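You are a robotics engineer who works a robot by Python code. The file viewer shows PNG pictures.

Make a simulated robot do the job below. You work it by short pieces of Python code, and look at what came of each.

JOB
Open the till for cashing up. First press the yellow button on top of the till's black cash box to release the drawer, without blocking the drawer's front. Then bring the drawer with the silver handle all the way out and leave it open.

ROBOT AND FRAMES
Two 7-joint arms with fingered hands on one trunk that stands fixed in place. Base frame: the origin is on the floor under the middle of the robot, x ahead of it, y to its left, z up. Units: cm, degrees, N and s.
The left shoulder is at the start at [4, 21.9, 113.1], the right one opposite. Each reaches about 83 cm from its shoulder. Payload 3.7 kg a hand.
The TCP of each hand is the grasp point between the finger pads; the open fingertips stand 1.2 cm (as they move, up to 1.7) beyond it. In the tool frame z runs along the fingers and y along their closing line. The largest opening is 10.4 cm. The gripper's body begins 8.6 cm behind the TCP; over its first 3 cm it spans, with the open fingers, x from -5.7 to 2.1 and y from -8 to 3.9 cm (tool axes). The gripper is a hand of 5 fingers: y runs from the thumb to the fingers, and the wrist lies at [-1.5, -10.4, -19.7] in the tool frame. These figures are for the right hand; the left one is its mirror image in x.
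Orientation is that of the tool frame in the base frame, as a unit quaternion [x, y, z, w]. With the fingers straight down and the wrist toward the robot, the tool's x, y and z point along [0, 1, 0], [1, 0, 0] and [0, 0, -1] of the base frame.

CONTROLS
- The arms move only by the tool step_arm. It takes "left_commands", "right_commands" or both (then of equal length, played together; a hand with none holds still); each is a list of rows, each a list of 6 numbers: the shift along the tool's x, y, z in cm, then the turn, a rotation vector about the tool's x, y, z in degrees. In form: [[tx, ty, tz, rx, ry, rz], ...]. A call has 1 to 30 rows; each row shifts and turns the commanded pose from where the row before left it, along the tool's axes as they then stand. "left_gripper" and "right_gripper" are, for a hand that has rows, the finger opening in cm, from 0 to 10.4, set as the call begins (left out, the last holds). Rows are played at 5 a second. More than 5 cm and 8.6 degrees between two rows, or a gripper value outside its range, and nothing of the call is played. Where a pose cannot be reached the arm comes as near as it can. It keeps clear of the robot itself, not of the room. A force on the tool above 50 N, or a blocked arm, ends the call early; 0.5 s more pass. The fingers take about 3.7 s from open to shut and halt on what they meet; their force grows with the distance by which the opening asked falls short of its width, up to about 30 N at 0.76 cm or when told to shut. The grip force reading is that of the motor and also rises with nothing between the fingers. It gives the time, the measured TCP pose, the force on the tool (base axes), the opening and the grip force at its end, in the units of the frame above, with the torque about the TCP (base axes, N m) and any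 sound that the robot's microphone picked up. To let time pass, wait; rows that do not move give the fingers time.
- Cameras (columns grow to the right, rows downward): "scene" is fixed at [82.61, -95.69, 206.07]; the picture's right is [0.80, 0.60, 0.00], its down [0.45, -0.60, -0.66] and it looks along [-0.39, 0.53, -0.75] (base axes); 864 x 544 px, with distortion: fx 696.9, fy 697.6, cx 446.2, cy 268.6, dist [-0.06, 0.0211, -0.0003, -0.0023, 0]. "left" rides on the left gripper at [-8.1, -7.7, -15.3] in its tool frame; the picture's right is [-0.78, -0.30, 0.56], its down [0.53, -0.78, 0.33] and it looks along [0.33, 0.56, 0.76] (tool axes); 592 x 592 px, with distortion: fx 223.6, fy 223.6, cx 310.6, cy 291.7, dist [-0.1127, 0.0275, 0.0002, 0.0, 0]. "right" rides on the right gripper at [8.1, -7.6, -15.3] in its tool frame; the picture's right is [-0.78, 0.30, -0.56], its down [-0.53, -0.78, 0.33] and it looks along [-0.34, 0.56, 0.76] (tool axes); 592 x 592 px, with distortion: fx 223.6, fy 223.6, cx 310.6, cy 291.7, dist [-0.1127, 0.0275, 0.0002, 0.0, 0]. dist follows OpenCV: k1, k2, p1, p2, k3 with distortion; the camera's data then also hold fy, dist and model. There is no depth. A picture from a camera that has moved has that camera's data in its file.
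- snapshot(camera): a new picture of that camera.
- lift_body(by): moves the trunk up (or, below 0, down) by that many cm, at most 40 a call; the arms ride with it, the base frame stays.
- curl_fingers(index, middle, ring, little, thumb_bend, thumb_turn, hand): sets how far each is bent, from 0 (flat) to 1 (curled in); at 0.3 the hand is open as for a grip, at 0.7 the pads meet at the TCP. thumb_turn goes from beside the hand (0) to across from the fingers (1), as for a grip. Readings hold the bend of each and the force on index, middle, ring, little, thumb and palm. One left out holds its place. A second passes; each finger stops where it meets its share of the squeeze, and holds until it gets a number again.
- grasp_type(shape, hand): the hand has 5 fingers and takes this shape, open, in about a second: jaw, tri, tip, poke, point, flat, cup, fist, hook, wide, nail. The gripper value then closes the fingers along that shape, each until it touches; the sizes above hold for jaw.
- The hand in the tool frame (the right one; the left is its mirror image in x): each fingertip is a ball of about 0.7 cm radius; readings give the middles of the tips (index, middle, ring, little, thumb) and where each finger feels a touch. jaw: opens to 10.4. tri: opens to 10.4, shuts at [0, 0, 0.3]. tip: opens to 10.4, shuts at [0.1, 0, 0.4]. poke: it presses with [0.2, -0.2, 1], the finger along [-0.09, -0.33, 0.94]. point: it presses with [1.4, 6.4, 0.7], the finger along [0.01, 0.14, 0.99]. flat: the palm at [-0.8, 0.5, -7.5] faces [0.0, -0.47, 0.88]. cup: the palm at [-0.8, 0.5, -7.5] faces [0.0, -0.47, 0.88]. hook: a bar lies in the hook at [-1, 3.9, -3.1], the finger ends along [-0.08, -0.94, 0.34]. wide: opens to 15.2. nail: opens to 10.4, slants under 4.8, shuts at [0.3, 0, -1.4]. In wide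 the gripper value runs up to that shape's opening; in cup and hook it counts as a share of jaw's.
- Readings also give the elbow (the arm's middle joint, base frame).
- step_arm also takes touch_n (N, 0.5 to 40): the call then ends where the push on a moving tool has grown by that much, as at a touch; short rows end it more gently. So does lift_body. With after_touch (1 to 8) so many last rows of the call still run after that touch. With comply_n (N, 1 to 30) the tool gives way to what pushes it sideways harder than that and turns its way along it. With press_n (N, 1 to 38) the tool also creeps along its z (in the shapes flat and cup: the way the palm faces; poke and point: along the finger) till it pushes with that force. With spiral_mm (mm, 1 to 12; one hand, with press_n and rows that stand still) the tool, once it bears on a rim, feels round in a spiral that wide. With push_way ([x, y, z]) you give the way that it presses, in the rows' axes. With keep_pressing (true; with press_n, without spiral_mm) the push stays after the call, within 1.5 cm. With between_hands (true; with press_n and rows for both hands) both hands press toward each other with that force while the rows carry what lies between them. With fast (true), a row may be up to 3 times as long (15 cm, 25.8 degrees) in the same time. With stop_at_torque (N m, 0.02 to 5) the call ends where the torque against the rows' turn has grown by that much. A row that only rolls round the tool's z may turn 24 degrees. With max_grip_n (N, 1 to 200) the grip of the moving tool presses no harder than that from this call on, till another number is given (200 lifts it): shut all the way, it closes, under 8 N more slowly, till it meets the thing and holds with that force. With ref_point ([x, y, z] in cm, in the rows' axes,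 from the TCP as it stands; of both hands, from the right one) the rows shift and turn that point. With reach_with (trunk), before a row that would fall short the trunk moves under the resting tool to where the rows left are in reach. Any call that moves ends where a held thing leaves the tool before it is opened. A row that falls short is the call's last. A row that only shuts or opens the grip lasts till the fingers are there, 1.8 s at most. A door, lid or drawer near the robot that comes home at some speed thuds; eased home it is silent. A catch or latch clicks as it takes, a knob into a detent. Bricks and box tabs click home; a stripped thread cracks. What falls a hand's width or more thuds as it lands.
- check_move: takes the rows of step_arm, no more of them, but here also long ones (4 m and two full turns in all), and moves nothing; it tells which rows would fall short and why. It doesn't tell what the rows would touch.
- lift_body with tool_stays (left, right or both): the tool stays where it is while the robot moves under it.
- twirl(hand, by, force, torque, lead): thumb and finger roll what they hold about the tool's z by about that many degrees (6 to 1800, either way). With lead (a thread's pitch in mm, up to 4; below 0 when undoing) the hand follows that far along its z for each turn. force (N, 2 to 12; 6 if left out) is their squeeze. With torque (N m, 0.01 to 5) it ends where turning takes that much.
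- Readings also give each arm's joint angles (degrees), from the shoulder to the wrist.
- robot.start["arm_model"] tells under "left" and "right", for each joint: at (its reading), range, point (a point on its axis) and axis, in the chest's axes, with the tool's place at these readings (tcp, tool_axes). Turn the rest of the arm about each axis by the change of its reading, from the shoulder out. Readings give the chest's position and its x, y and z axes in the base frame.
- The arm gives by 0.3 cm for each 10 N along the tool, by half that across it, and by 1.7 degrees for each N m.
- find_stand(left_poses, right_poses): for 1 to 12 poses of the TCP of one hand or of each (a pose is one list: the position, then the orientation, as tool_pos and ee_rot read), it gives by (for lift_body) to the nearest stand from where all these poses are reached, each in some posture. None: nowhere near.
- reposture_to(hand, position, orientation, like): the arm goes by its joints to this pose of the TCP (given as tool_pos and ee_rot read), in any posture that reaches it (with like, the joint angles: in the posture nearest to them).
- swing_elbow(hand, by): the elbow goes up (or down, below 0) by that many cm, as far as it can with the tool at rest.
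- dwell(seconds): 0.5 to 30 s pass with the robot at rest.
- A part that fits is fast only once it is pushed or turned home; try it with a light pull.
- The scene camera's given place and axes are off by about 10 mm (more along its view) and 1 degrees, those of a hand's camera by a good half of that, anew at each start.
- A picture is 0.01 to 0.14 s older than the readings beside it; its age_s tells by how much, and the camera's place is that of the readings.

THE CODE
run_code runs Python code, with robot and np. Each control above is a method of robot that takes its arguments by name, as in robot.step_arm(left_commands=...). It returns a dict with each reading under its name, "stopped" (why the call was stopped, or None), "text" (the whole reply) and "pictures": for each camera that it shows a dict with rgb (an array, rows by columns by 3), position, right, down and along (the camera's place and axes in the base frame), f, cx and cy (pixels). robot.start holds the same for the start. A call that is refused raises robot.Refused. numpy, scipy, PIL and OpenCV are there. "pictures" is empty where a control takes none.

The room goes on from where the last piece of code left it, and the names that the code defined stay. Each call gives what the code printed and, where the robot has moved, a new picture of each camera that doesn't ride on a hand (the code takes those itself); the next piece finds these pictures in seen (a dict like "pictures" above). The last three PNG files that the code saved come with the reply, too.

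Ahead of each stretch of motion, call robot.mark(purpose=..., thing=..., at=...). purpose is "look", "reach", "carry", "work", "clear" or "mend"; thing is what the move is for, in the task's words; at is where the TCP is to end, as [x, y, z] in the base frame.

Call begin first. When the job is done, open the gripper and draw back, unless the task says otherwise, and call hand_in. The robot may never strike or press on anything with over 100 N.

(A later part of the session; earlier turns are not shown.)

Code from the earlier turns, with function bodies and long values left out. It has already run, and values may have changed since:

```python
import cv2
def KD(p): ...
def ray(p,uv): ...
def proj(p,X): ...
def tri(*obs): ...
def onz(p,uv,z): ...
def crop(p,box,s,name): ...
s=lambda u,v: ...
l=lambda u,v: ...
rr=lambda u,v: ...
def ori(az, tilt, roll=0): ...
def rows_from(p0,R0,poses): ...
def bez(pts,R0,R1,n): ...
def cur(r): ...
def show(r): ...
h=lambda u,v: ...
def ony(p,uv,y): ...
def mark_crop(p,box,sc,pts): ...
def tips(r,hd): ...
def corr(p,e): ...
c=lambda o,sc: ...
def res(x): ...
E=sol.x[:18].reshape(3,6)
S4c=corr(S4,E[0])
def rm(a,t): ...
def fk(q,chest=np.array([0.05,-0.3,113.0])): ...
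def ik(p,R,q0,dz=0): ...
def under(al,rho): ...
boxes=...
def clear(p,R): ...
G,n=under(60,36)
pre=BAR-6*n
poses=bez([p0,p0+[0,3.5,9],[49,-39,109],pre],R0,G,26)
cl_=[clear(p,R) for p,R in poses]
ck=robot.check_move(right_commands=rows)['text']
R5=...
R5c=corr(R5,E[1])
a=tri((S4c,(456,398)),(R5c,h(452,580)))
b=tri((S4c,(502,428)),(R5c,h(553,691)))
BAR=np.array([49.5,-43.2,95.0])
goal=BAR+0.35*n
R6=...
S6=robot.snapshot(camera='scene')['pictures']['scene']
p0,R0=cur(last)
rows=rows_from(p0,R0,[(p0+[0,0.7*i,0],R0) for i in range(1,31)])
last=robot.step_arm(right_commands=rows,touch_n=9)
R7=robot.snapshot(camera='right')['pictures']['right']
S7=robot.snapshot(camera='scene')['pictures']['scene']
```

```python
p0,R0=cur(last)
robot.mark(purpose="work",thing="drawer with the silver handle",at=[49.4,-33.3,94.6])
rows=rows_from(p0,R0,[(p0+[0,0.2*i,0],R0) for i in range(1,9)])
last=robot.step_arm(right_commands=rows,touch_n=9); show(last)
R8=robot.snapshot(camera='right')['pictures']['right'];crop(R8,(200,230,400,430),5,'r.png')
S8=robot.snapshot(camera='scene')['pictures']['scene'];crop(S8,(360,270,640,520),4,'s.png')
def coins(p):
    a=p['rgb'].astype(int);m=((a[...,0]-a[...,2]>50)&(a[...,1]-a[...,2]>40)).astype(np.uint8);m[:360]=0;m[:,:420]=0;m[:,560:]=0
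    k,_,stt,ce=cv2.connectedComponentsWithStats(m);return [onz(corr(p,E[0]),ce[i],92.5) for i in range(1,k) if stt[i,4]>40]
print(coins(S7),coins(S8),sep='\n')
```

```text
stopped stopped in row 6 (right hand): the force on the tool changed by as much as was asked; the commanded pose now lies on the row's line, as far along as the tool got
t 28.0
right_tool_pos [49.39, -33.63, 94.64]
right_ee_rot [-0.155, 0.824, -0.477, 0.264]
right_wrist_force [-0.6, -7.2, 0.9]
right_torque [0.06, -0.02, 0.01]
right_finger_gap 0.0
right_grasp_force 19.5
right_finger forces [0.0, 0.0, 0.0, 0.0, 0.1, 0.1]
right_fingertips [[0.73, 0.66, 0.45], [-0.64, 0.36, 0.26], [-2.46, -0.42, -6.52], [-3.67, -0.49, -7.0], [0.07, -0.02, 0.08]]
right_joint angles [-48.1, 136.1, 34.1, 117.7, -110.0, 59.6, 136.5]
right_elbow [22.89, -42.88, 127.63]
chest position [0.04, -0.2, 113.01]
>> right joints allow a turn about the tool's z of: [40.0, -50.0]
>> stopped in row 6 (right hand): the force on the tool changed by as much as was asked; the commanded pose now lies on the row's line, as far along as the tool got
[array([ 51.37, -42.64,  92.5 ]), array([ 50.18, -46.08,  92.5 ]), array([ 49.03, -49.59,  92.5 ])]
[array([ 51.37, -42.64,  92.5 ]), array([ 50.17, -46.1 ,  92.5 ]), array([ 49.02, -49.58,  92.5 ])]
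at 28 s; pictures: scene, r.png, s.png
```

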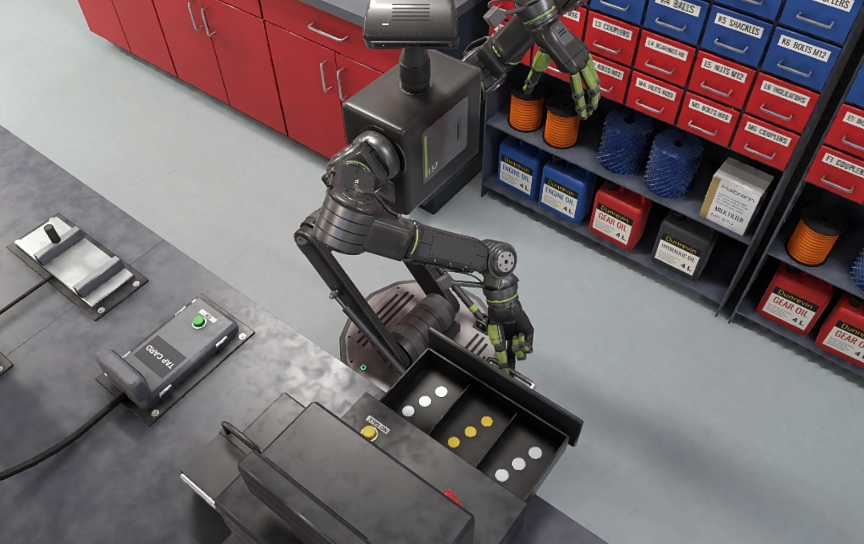

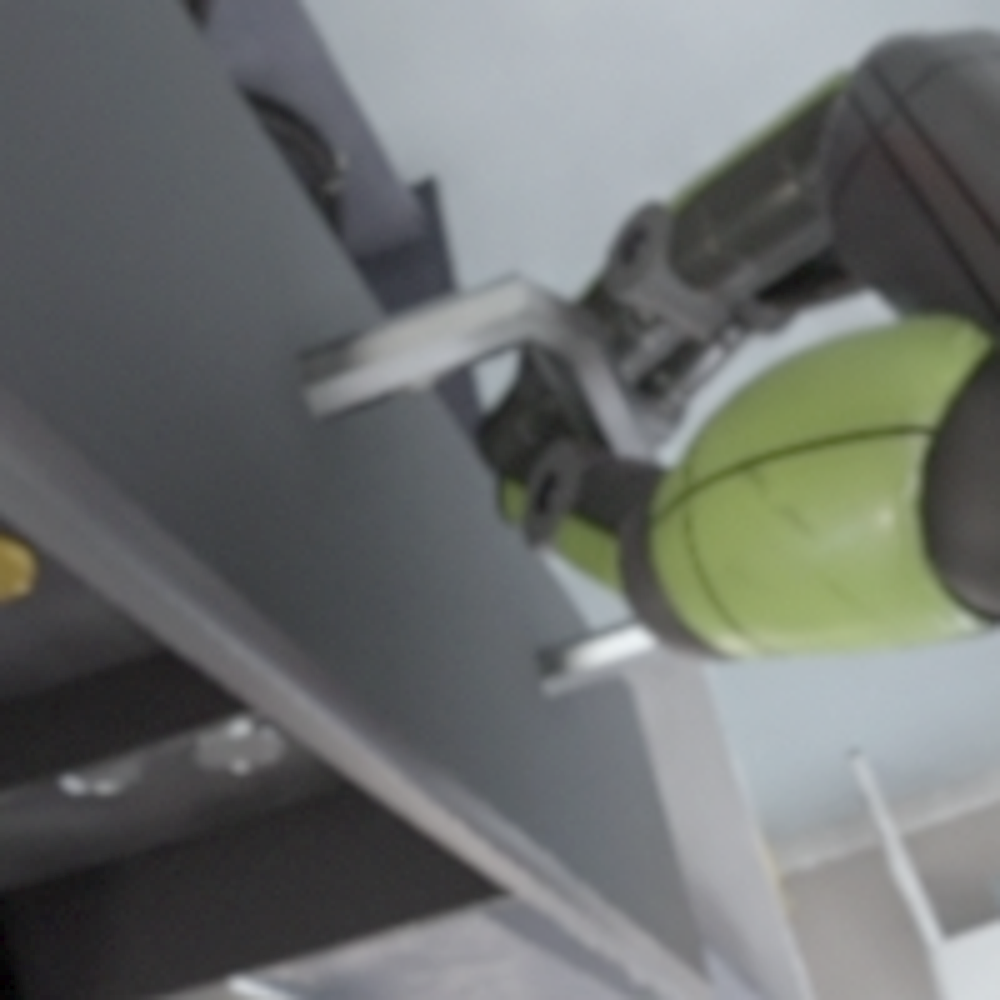

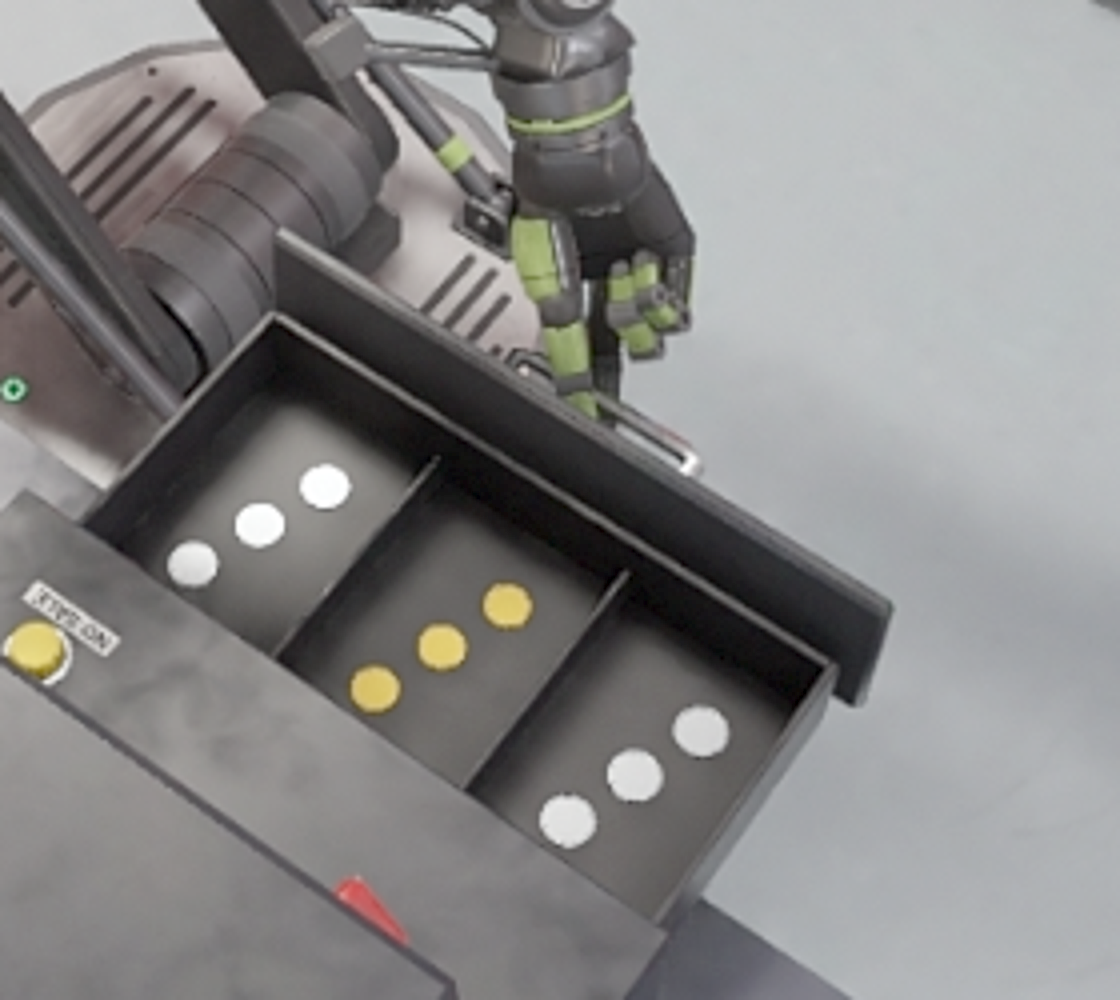

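```python
p0,R0=cur(last)
poses=[(p0-n*d,R0) for d in (0.0,0.12,0.35,0.7,1.2)]
end=np.array([46.,-25.5,103.])
poses+=bez([p0-n*1.2,p0-n*7,end],R0,R0,9)
rows=rows_from(p0,R0,poses)
ck=robot.check_move(right_commands=rows)['text'];print(ck)
if ck.startswith('every'):
    robot.mark(purpose="clear",thing="silver handle of the drawer",at=[float(v) for v in end])
    last=robot.step_arm(right_commands=rows,right_gripper=5); show(last)
    S9=robot.snapshot(camera='scene')['pictures']['scene'];crop(S9,(360,270,640,520),4,'s.png');print(coins(S8),coins(S9),sep='\n')
    R9=robot.snapshot(camera='right')['pictures']['right'];crop(R9,(0,0,592,592),2,'r.png')
```

```text
every row is in reach
right fingertips at the last pose, as now bent (base frame): [[45.5, -25.8, 102.2], [46.6, -25.1, 102.9], [44.1, -19.8, 106.8], [44.7, -18.9, 107.5], [45.8, -25.6, 103.0]]
stopped None
t 33.3
right_tool_pos [45.89, -25.44, 103.09]
right_ee_rot [-0.155, 0.824, -0.475, 0.266]
right_wrist_force [-0.5, 0.0, 0.0]
right_torque [-0.03, -0.01, 0.02]
right_finger_gap 5.04
right_grasp_force 0.1
right_finger forces [0.0, 0.1, 0.1, 0.0, 0.1, 0.0]
right_fingertips [[0.97, 3.2, 0.47], [-0.87, 3.17, 0.29], [-2.48, -0.67, -5.49], [-3.59, -0.79, -6.19], [-0.01, -3.27, 0.33]]
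right_joint angles [-44.0, 141.4, 51.6, 122.5, -95.9, 74.8, 139.5]
right_elbow [22.91, -40.69, 130.53]
chest position [0.19, -0.06, 112.97]
>> right joints allow a turn about the tool's z of: [30.0, -40.0]
[array([ 51.37, -42.64,  92.5 ]), array([ 50.17, -46.1 ,  92.5 ]), array([ 49.02, -49.58,  92.5 ])]
[array([ 51.34, -43.44,  92.5 ]), array([ 50.17, -46.87,  92.5 ]), array([ 48.99, -50.31,  92.5 ])]
at 33 s; pictures: scene, s.png, r.png
```

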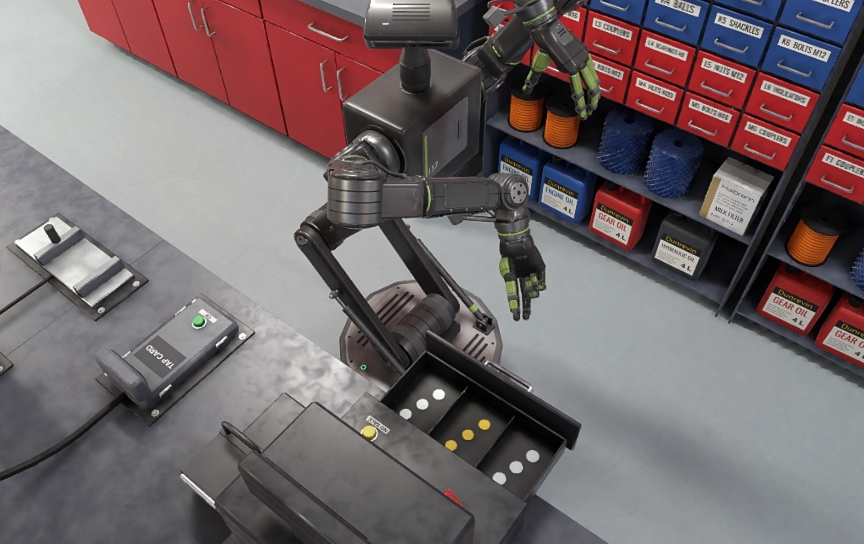

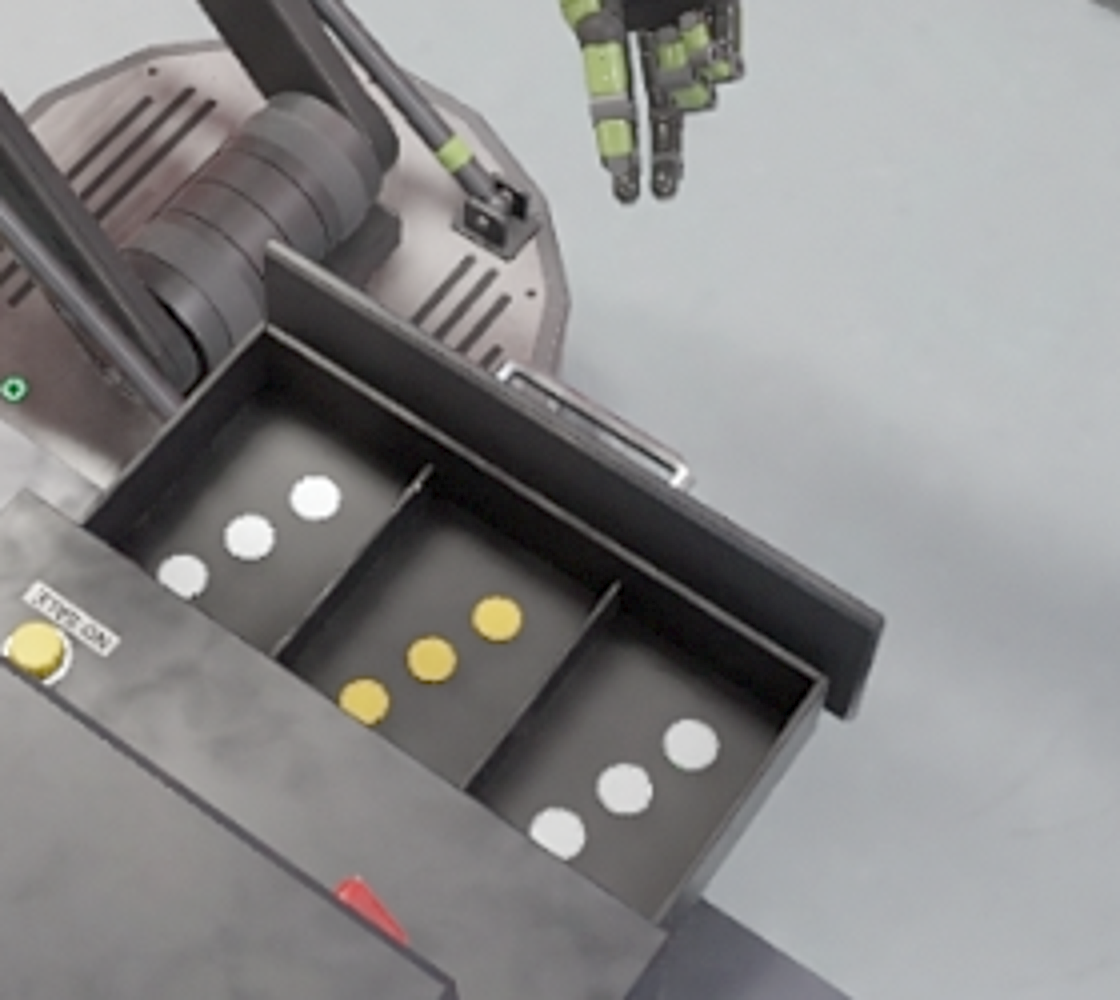

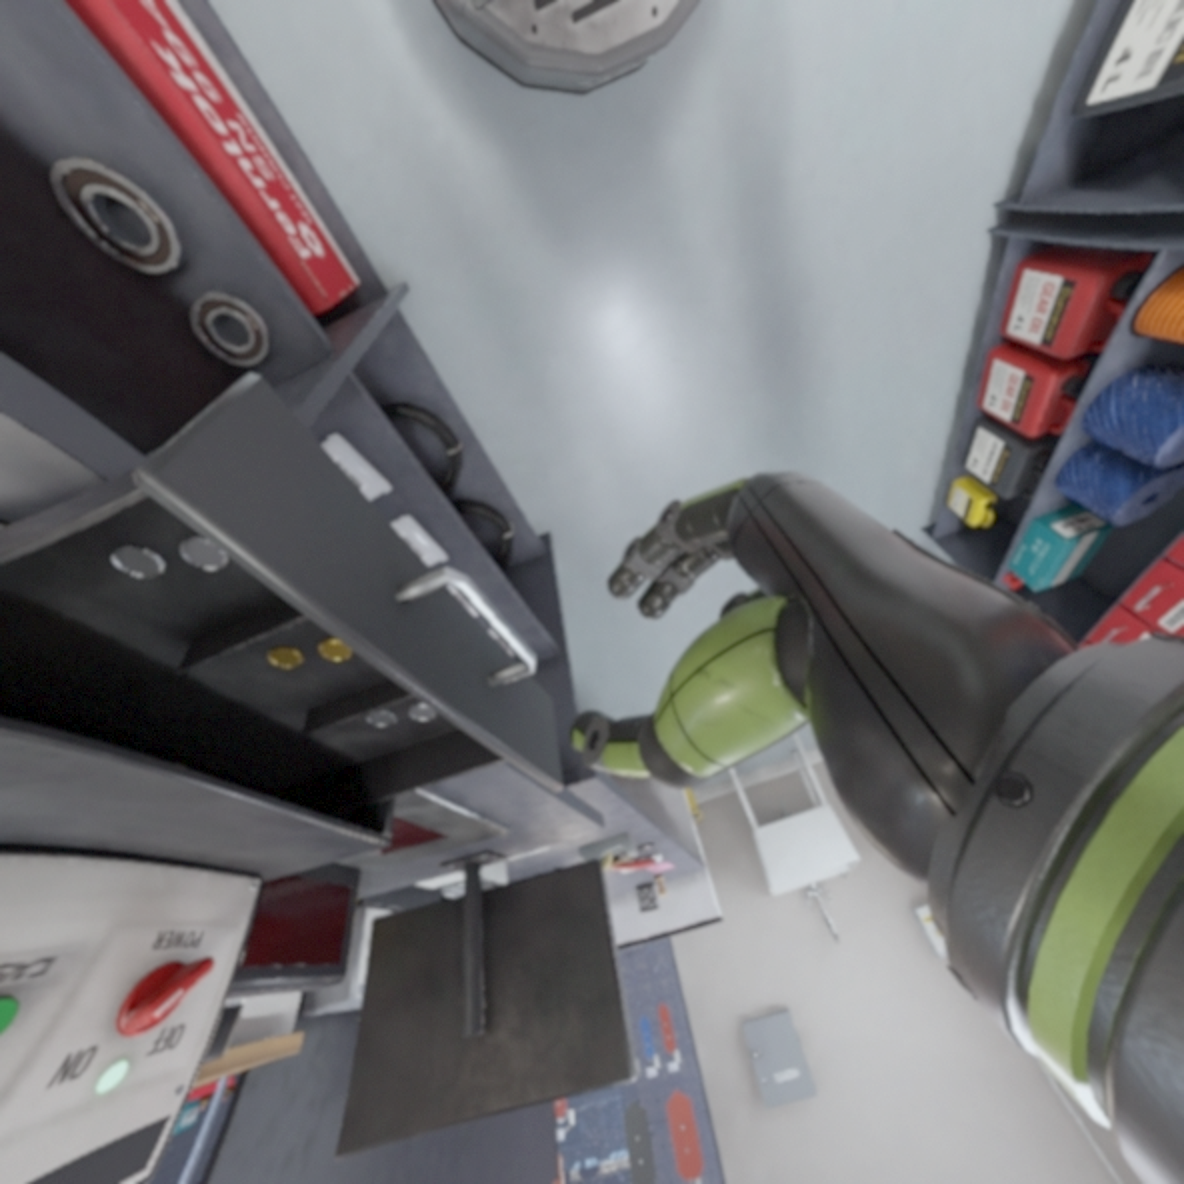

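```python
S9c=corr(S9,E[0]);R9c=corr(R9,E[1]);c9=c((360,270),4)
a=tri((S9c,c9(510,367)),(R9c,h(450,574)));b=tri((S9c,c9(684,474)),(R9c,h(531,667)));print(a,b)
by=(a[0][1]+b[0][1])/2; bz=95.0
p0,R0=cur(last);th=R0.apply(last['right_fingertips'][4]);print(by,th)
assert abs(by+33.3)<0.4
g=np.array([49.5,by-1.7,bz+0.2])-th
poses=bez([p0,g+[-0.5,3,5.5],g+[0,0,2.8],g],R0,R0,12)
print(np.array([p+th for p,_ in poses]))
robot.mark(purpose="mend",thing="drawer with the silver handle",at=[float(v) for v in g+[0,1.2,0]])
last=robot.step_arm(right_commands=rows_from(p0,R0,poses)); show(last)
S10=robot.snapshot(camera='scene')['pictures']['scene'];print(coins(S10))
crop(robot.snapshot(camera='right')['pictures']['right'],(200,250,400,450),5,'r0.png')
if last['stopped'] is None and np.linalg.norm(last['right_wrist_force'])<6:
    last=robot.step_arm(right_commands=rows_from(g,R0,[(g+[0,0.25*i,0],R0) for i in range(1,10)]),touch_n=7); show(last)
    S10=robot.snapshot(camera='scene')['pictures']['scene'];print(coins(S8),coins(S10),sep='\n')
    crop(robot.snapshot(camera='right')['pictures']['right'],(200,250,400,450),5,'r.png')
```

```text
(array([ 44.91, -33.35,  95.01]), [0.06, 0.06]) (array([ 54.74, -33.39,  95.21]), [0.07, 0.07])
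-33.3702645156325 [ 0.21 -1.86  2.7 ]
[[ 46.53 -28.02 105.02]
 [ 47.05 -28.95 104.05]
 [ 47.59 -29.98 102.96]
 [ 48.1  -31.04 101.83]
 [ 48.54 -32.06 100.71]
 [ 48.89 -32.97  99.64]
 [ 49.15 -33.73  98.64]
 [ 49.32 -34.31  97.73]
 [ 49.42 -34.71  96.91]
 [ 49.47 -34.94  96.21]
 [ 49.5  -35.05  95.63]
 [ 49.5  -35.07  95.2 ]]
stopped None
t 36.0
right_tool_pos [49.33, -33.17, 92.61]
right_ee_rot [-0.155, 0.824, -0.477, 0.265]
right_wrist_force [0.1, -0.7, -0.1]
right_torque [-0.03, -0.04, 0.01]
right_finger_gap 5.04
right_grasp_force 0.0
right_finger forces [0.0, 0.0, 0.0, 0.0, 0.0, 0.0]
right_fingertips [[0.97, 3.2, 0.47], [-0.87, 3.17, 0.29], [-2.48, -0.67, -5.49], [-3.59, -0.79, -6.19], [-0.01, -3.27, 0.33]]
right_joint angles [-56.0, 133.0, 40.9, 117.7, -115.2, 63.9, 137.5]
right_elbow [23.62, -44.61, 124.46]
chest position [0.21, -0.09, 112.94]
>> right joints allow a turn about the tool's z of: [30.0, -50.0]
[array([ 51.34, -43.43,  92.5 ]), array([ 50.2, -46.9,  92.5]), array([ 49.01, -50.31,  92.5 ])]
stopped stopped in row 9 (right hand): the force on the tool changed by as much as was asked; the commanded pose now lies on the row's line, as far along as the tool got
t 38.7
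right_tool_pos [49.35, -31.32, 92.62]
right_ee_rot [-0.153, 0.825, -0.476, 0.265]
right_wrist_force [-0.2, -6.0, 3.2]
right_torque [0.11, 0.0, -0.01]
right_finger_gap 5.17
right_grasp_force 0.1
right_finger forces [0.0, 0.0, 0.0, 0.0, 6.6, 0.0]
right_fingertips [[0.97, 3.2, 0.47], [-0.87, 3.17, 0.29], [-2.48, -0.67, -5.49], [-3.59, -0.79, -6.19], [0.04, -3.51, 0.28]]
right_joint angles [-56.9, 136.1, 42.4, 117.7, -114.3, 64.8, 140.5]
right_elbow [24.9, -42.75, 124.52]
chest position [0.11, -0.2, 112.89]
>> right joints allow a turn about the tool's z of: [30.0, -40.0]
>> stopped in row 9 (right hand): the force on the tool changed by as much as was asked; the commanded pose now lies on the row's line, as far along as the tool got
[array([ 51.37, -42.64,  92.5 ]), array([ 50.17, -46.1 ,  92.5 ]), array([ 49.02, -49.58,  92.5 ])]
[array([ 51.36, -42.63,  92.5 ]), array([ 50.18, -46.06,  92.5 ]), array([ 49.03, -49.59,  92.5 ])]
at 39 s; pictures: scene, r0.png, r.png
```

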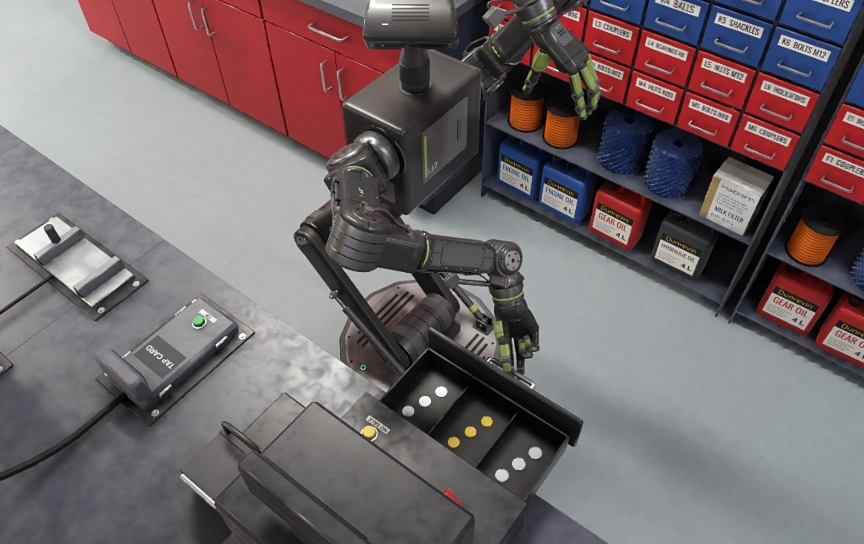

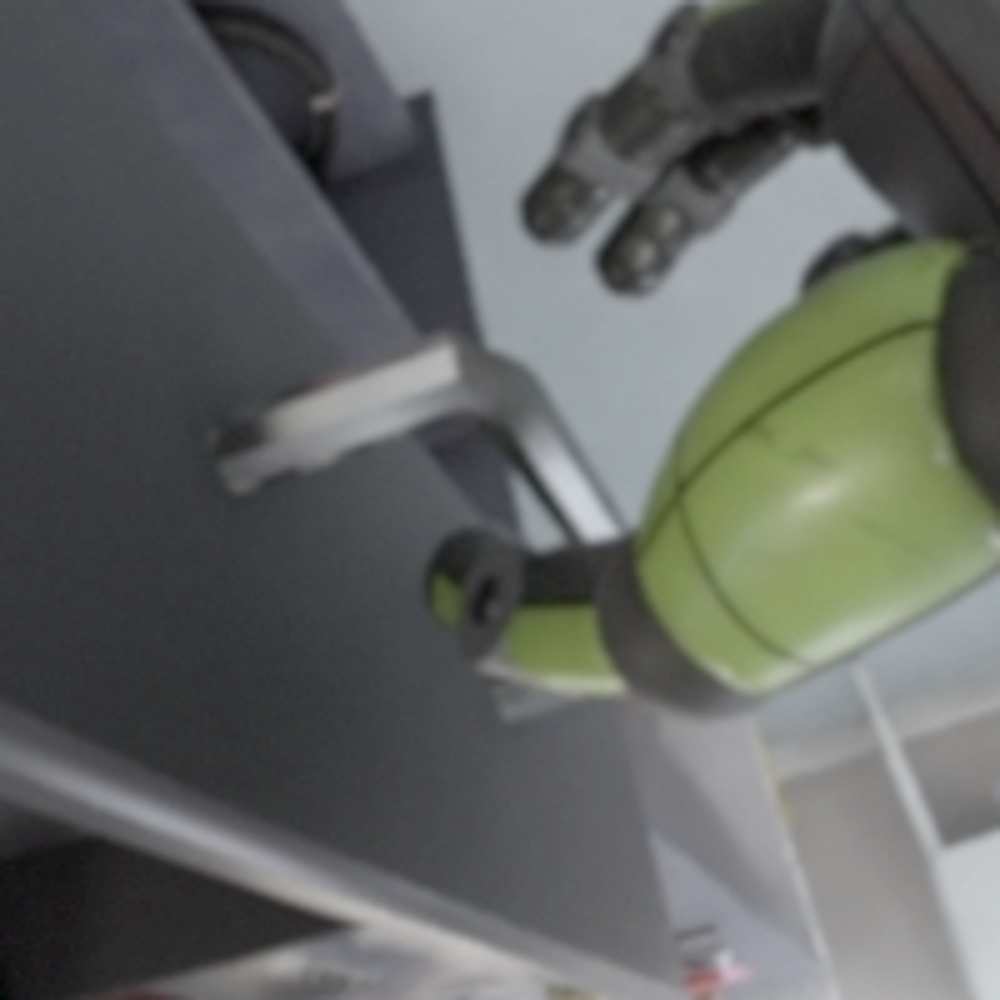

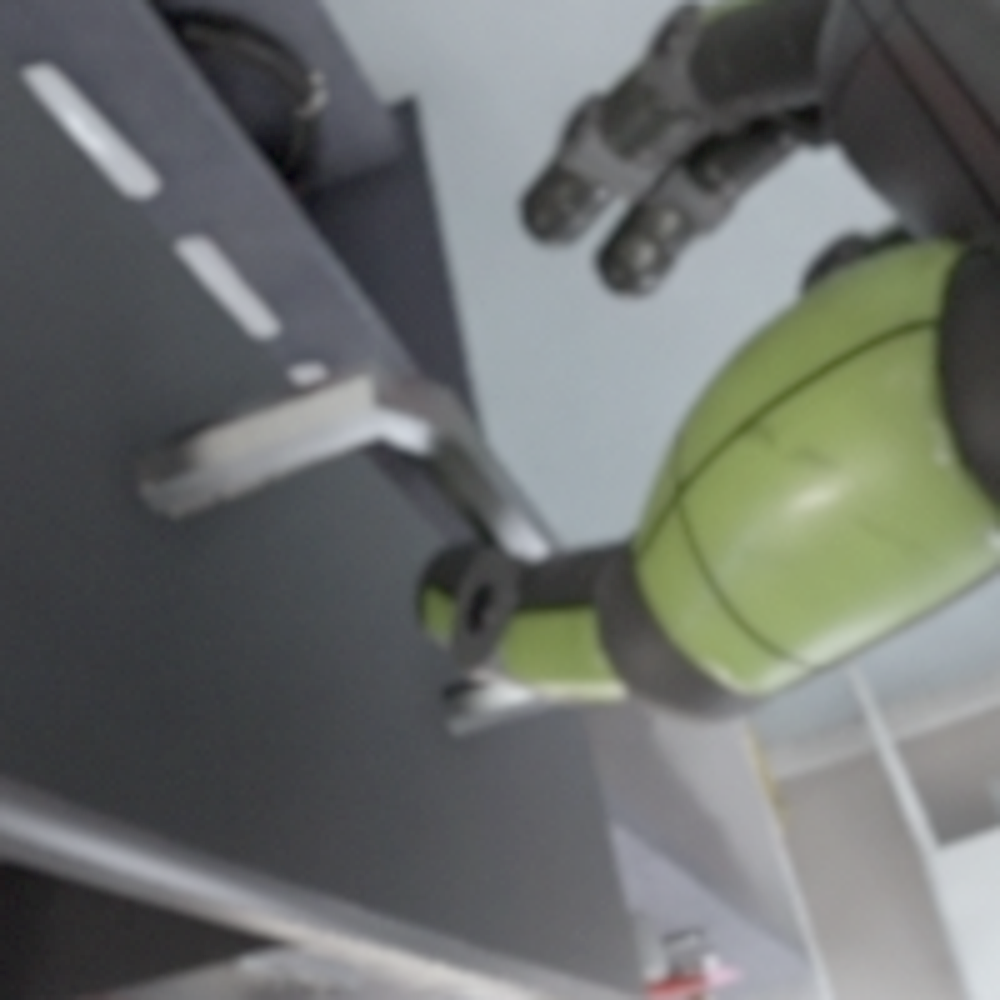

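```python
p0,R0=cur(last)
end=np.array([46.,-25.5,103.])
poses=[(p0+[0,-0.1,0.25],R0),(p0+[0,-0.25,0.65],R0),(p0+[0,-0.35,1.3],R0)]+bez([p0+[0,-0.35,1.3],p0+[0,-0.2,4.5],end],R0,R0,9)
robot.mark(purpose="clear",thing="silver handle of the drawer",at=[float(v) for v in end])
last=robot.step_arm(right_commands=rows_from(p0,R0,poses)); show(last)
import time
print(coins(S8));print(coins(robot.snapshot(camera='scene')['pictures']['scene']))
time.sleep(2)
S11=robot.snapshot(camera='scene')['pictures']['scene'];print(coins(S11))
crop(robot.snapshot(camera='right')['pictures']['right'],(0,0,592,592),2,'r.png')
```

```text
stopped None
t 41.6
right_tool_pos [45.99, -25.14, 102.91]
right_ee_rot [-0.155, 0.823, -0.477, 0.265]
right_wrist_force [-0.3, 0.4, -0.1]
right_torque [-0.01, 0.01, 0.02]
right_finger_gap 4.97
right_grasp_force 0.1
right_finger forces [0.1, 0.0, 0.1, 0.1, 0.0, 0.1]
right_fingertips [[0.97, 3.2, 0.47], [-0.87, 3.17, 0.29], [-2.48, -0.67, -5.49], [-3.59, -0.79, -6.19], [-0.07, -3.31, 0.29]]
right_joint angles [-43.7, 142.4, 50.9, 122.5, -95.6, 74.1, 140.2]
right_elbow [22.79, -40.1, 131.26]
chest position [0.14, -0.13, 112.98]
>> right joints allow a turn about the tool's z of: [30.0, -40.0]
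[array([ 51.37, -42.64,  92.5 ]), array([ 50.17, -46.1 ,  92.5 ]), array([ 49.02, -49.58,  92.5 ])]
[array([ 51.36, -42.63,  92.5 ]), array([ 50.17, -46.08,  92.5 ]), array([ 49.02, -49.58,  92.5 ])]
[array([ 51.36, -42.62,  92.5 ]), array([ 50.17, -46.08,  92.5 ]), array([ 49.02, -49.58,  92.5 ])]
at 42 s; pictures: scene, r.png
```

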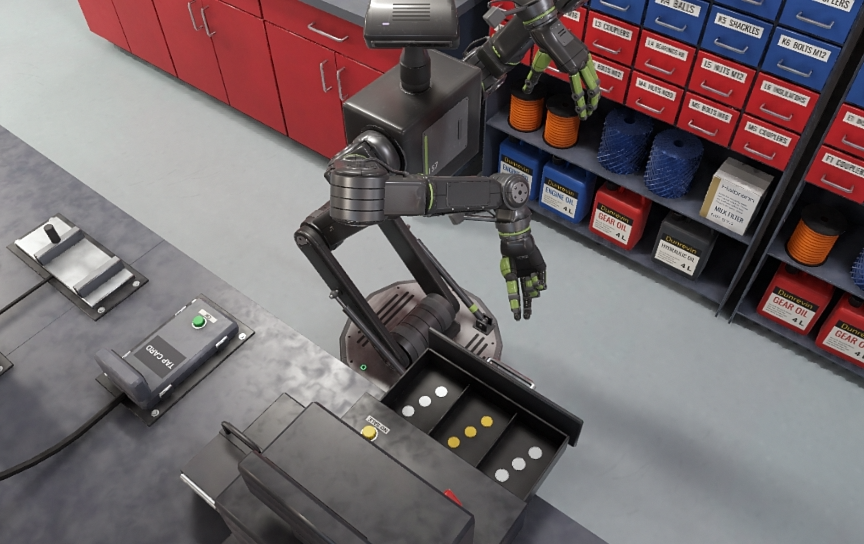

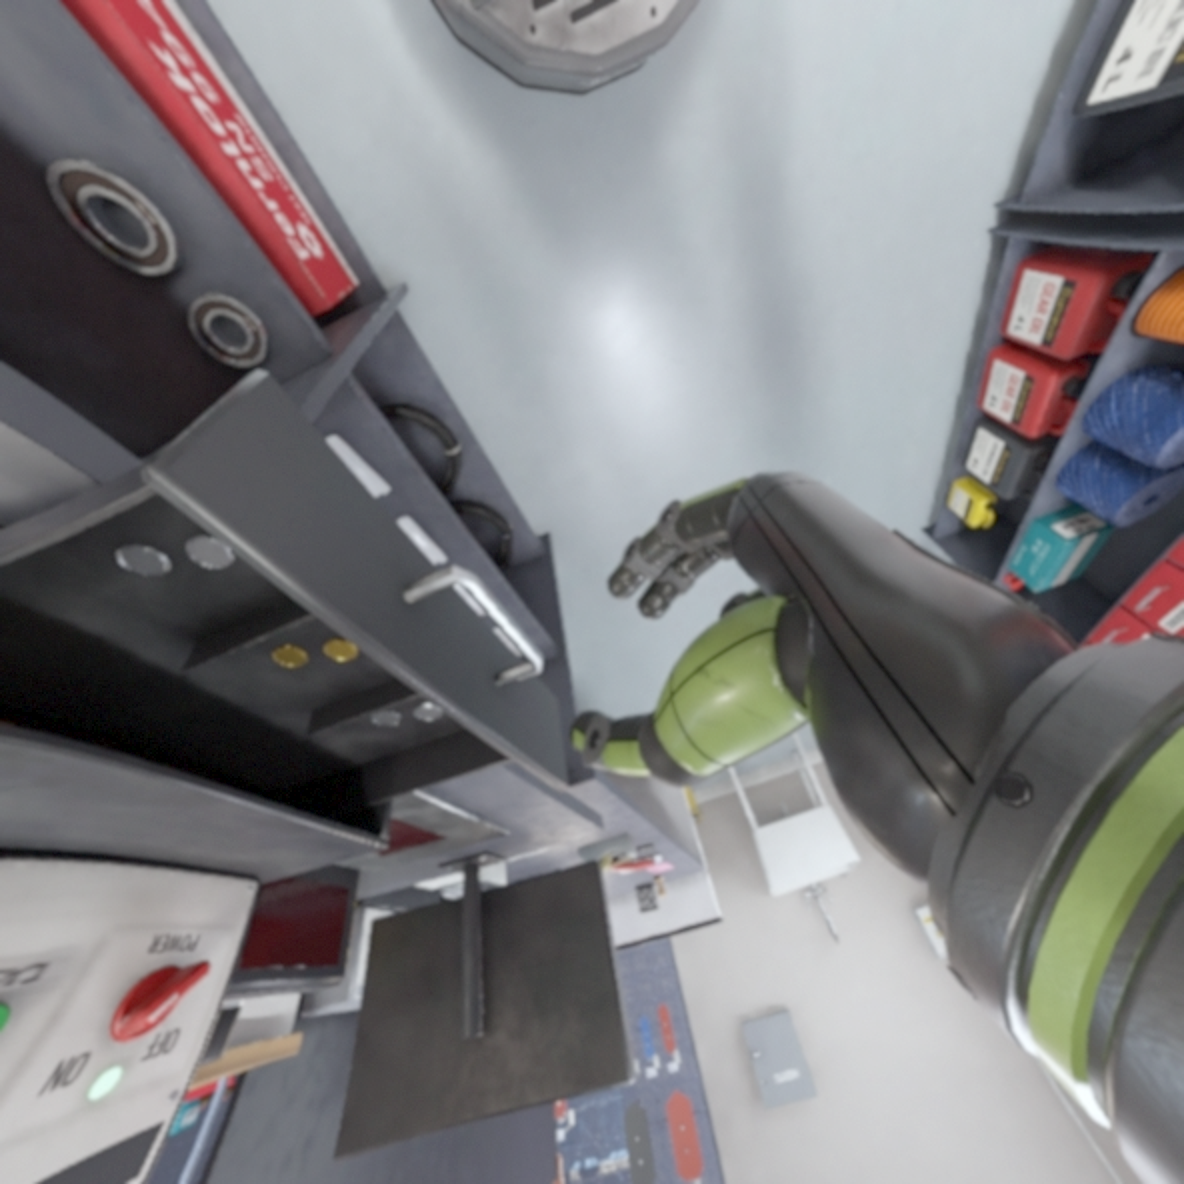

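Request:
hand_in()

```text
Handed in.
```

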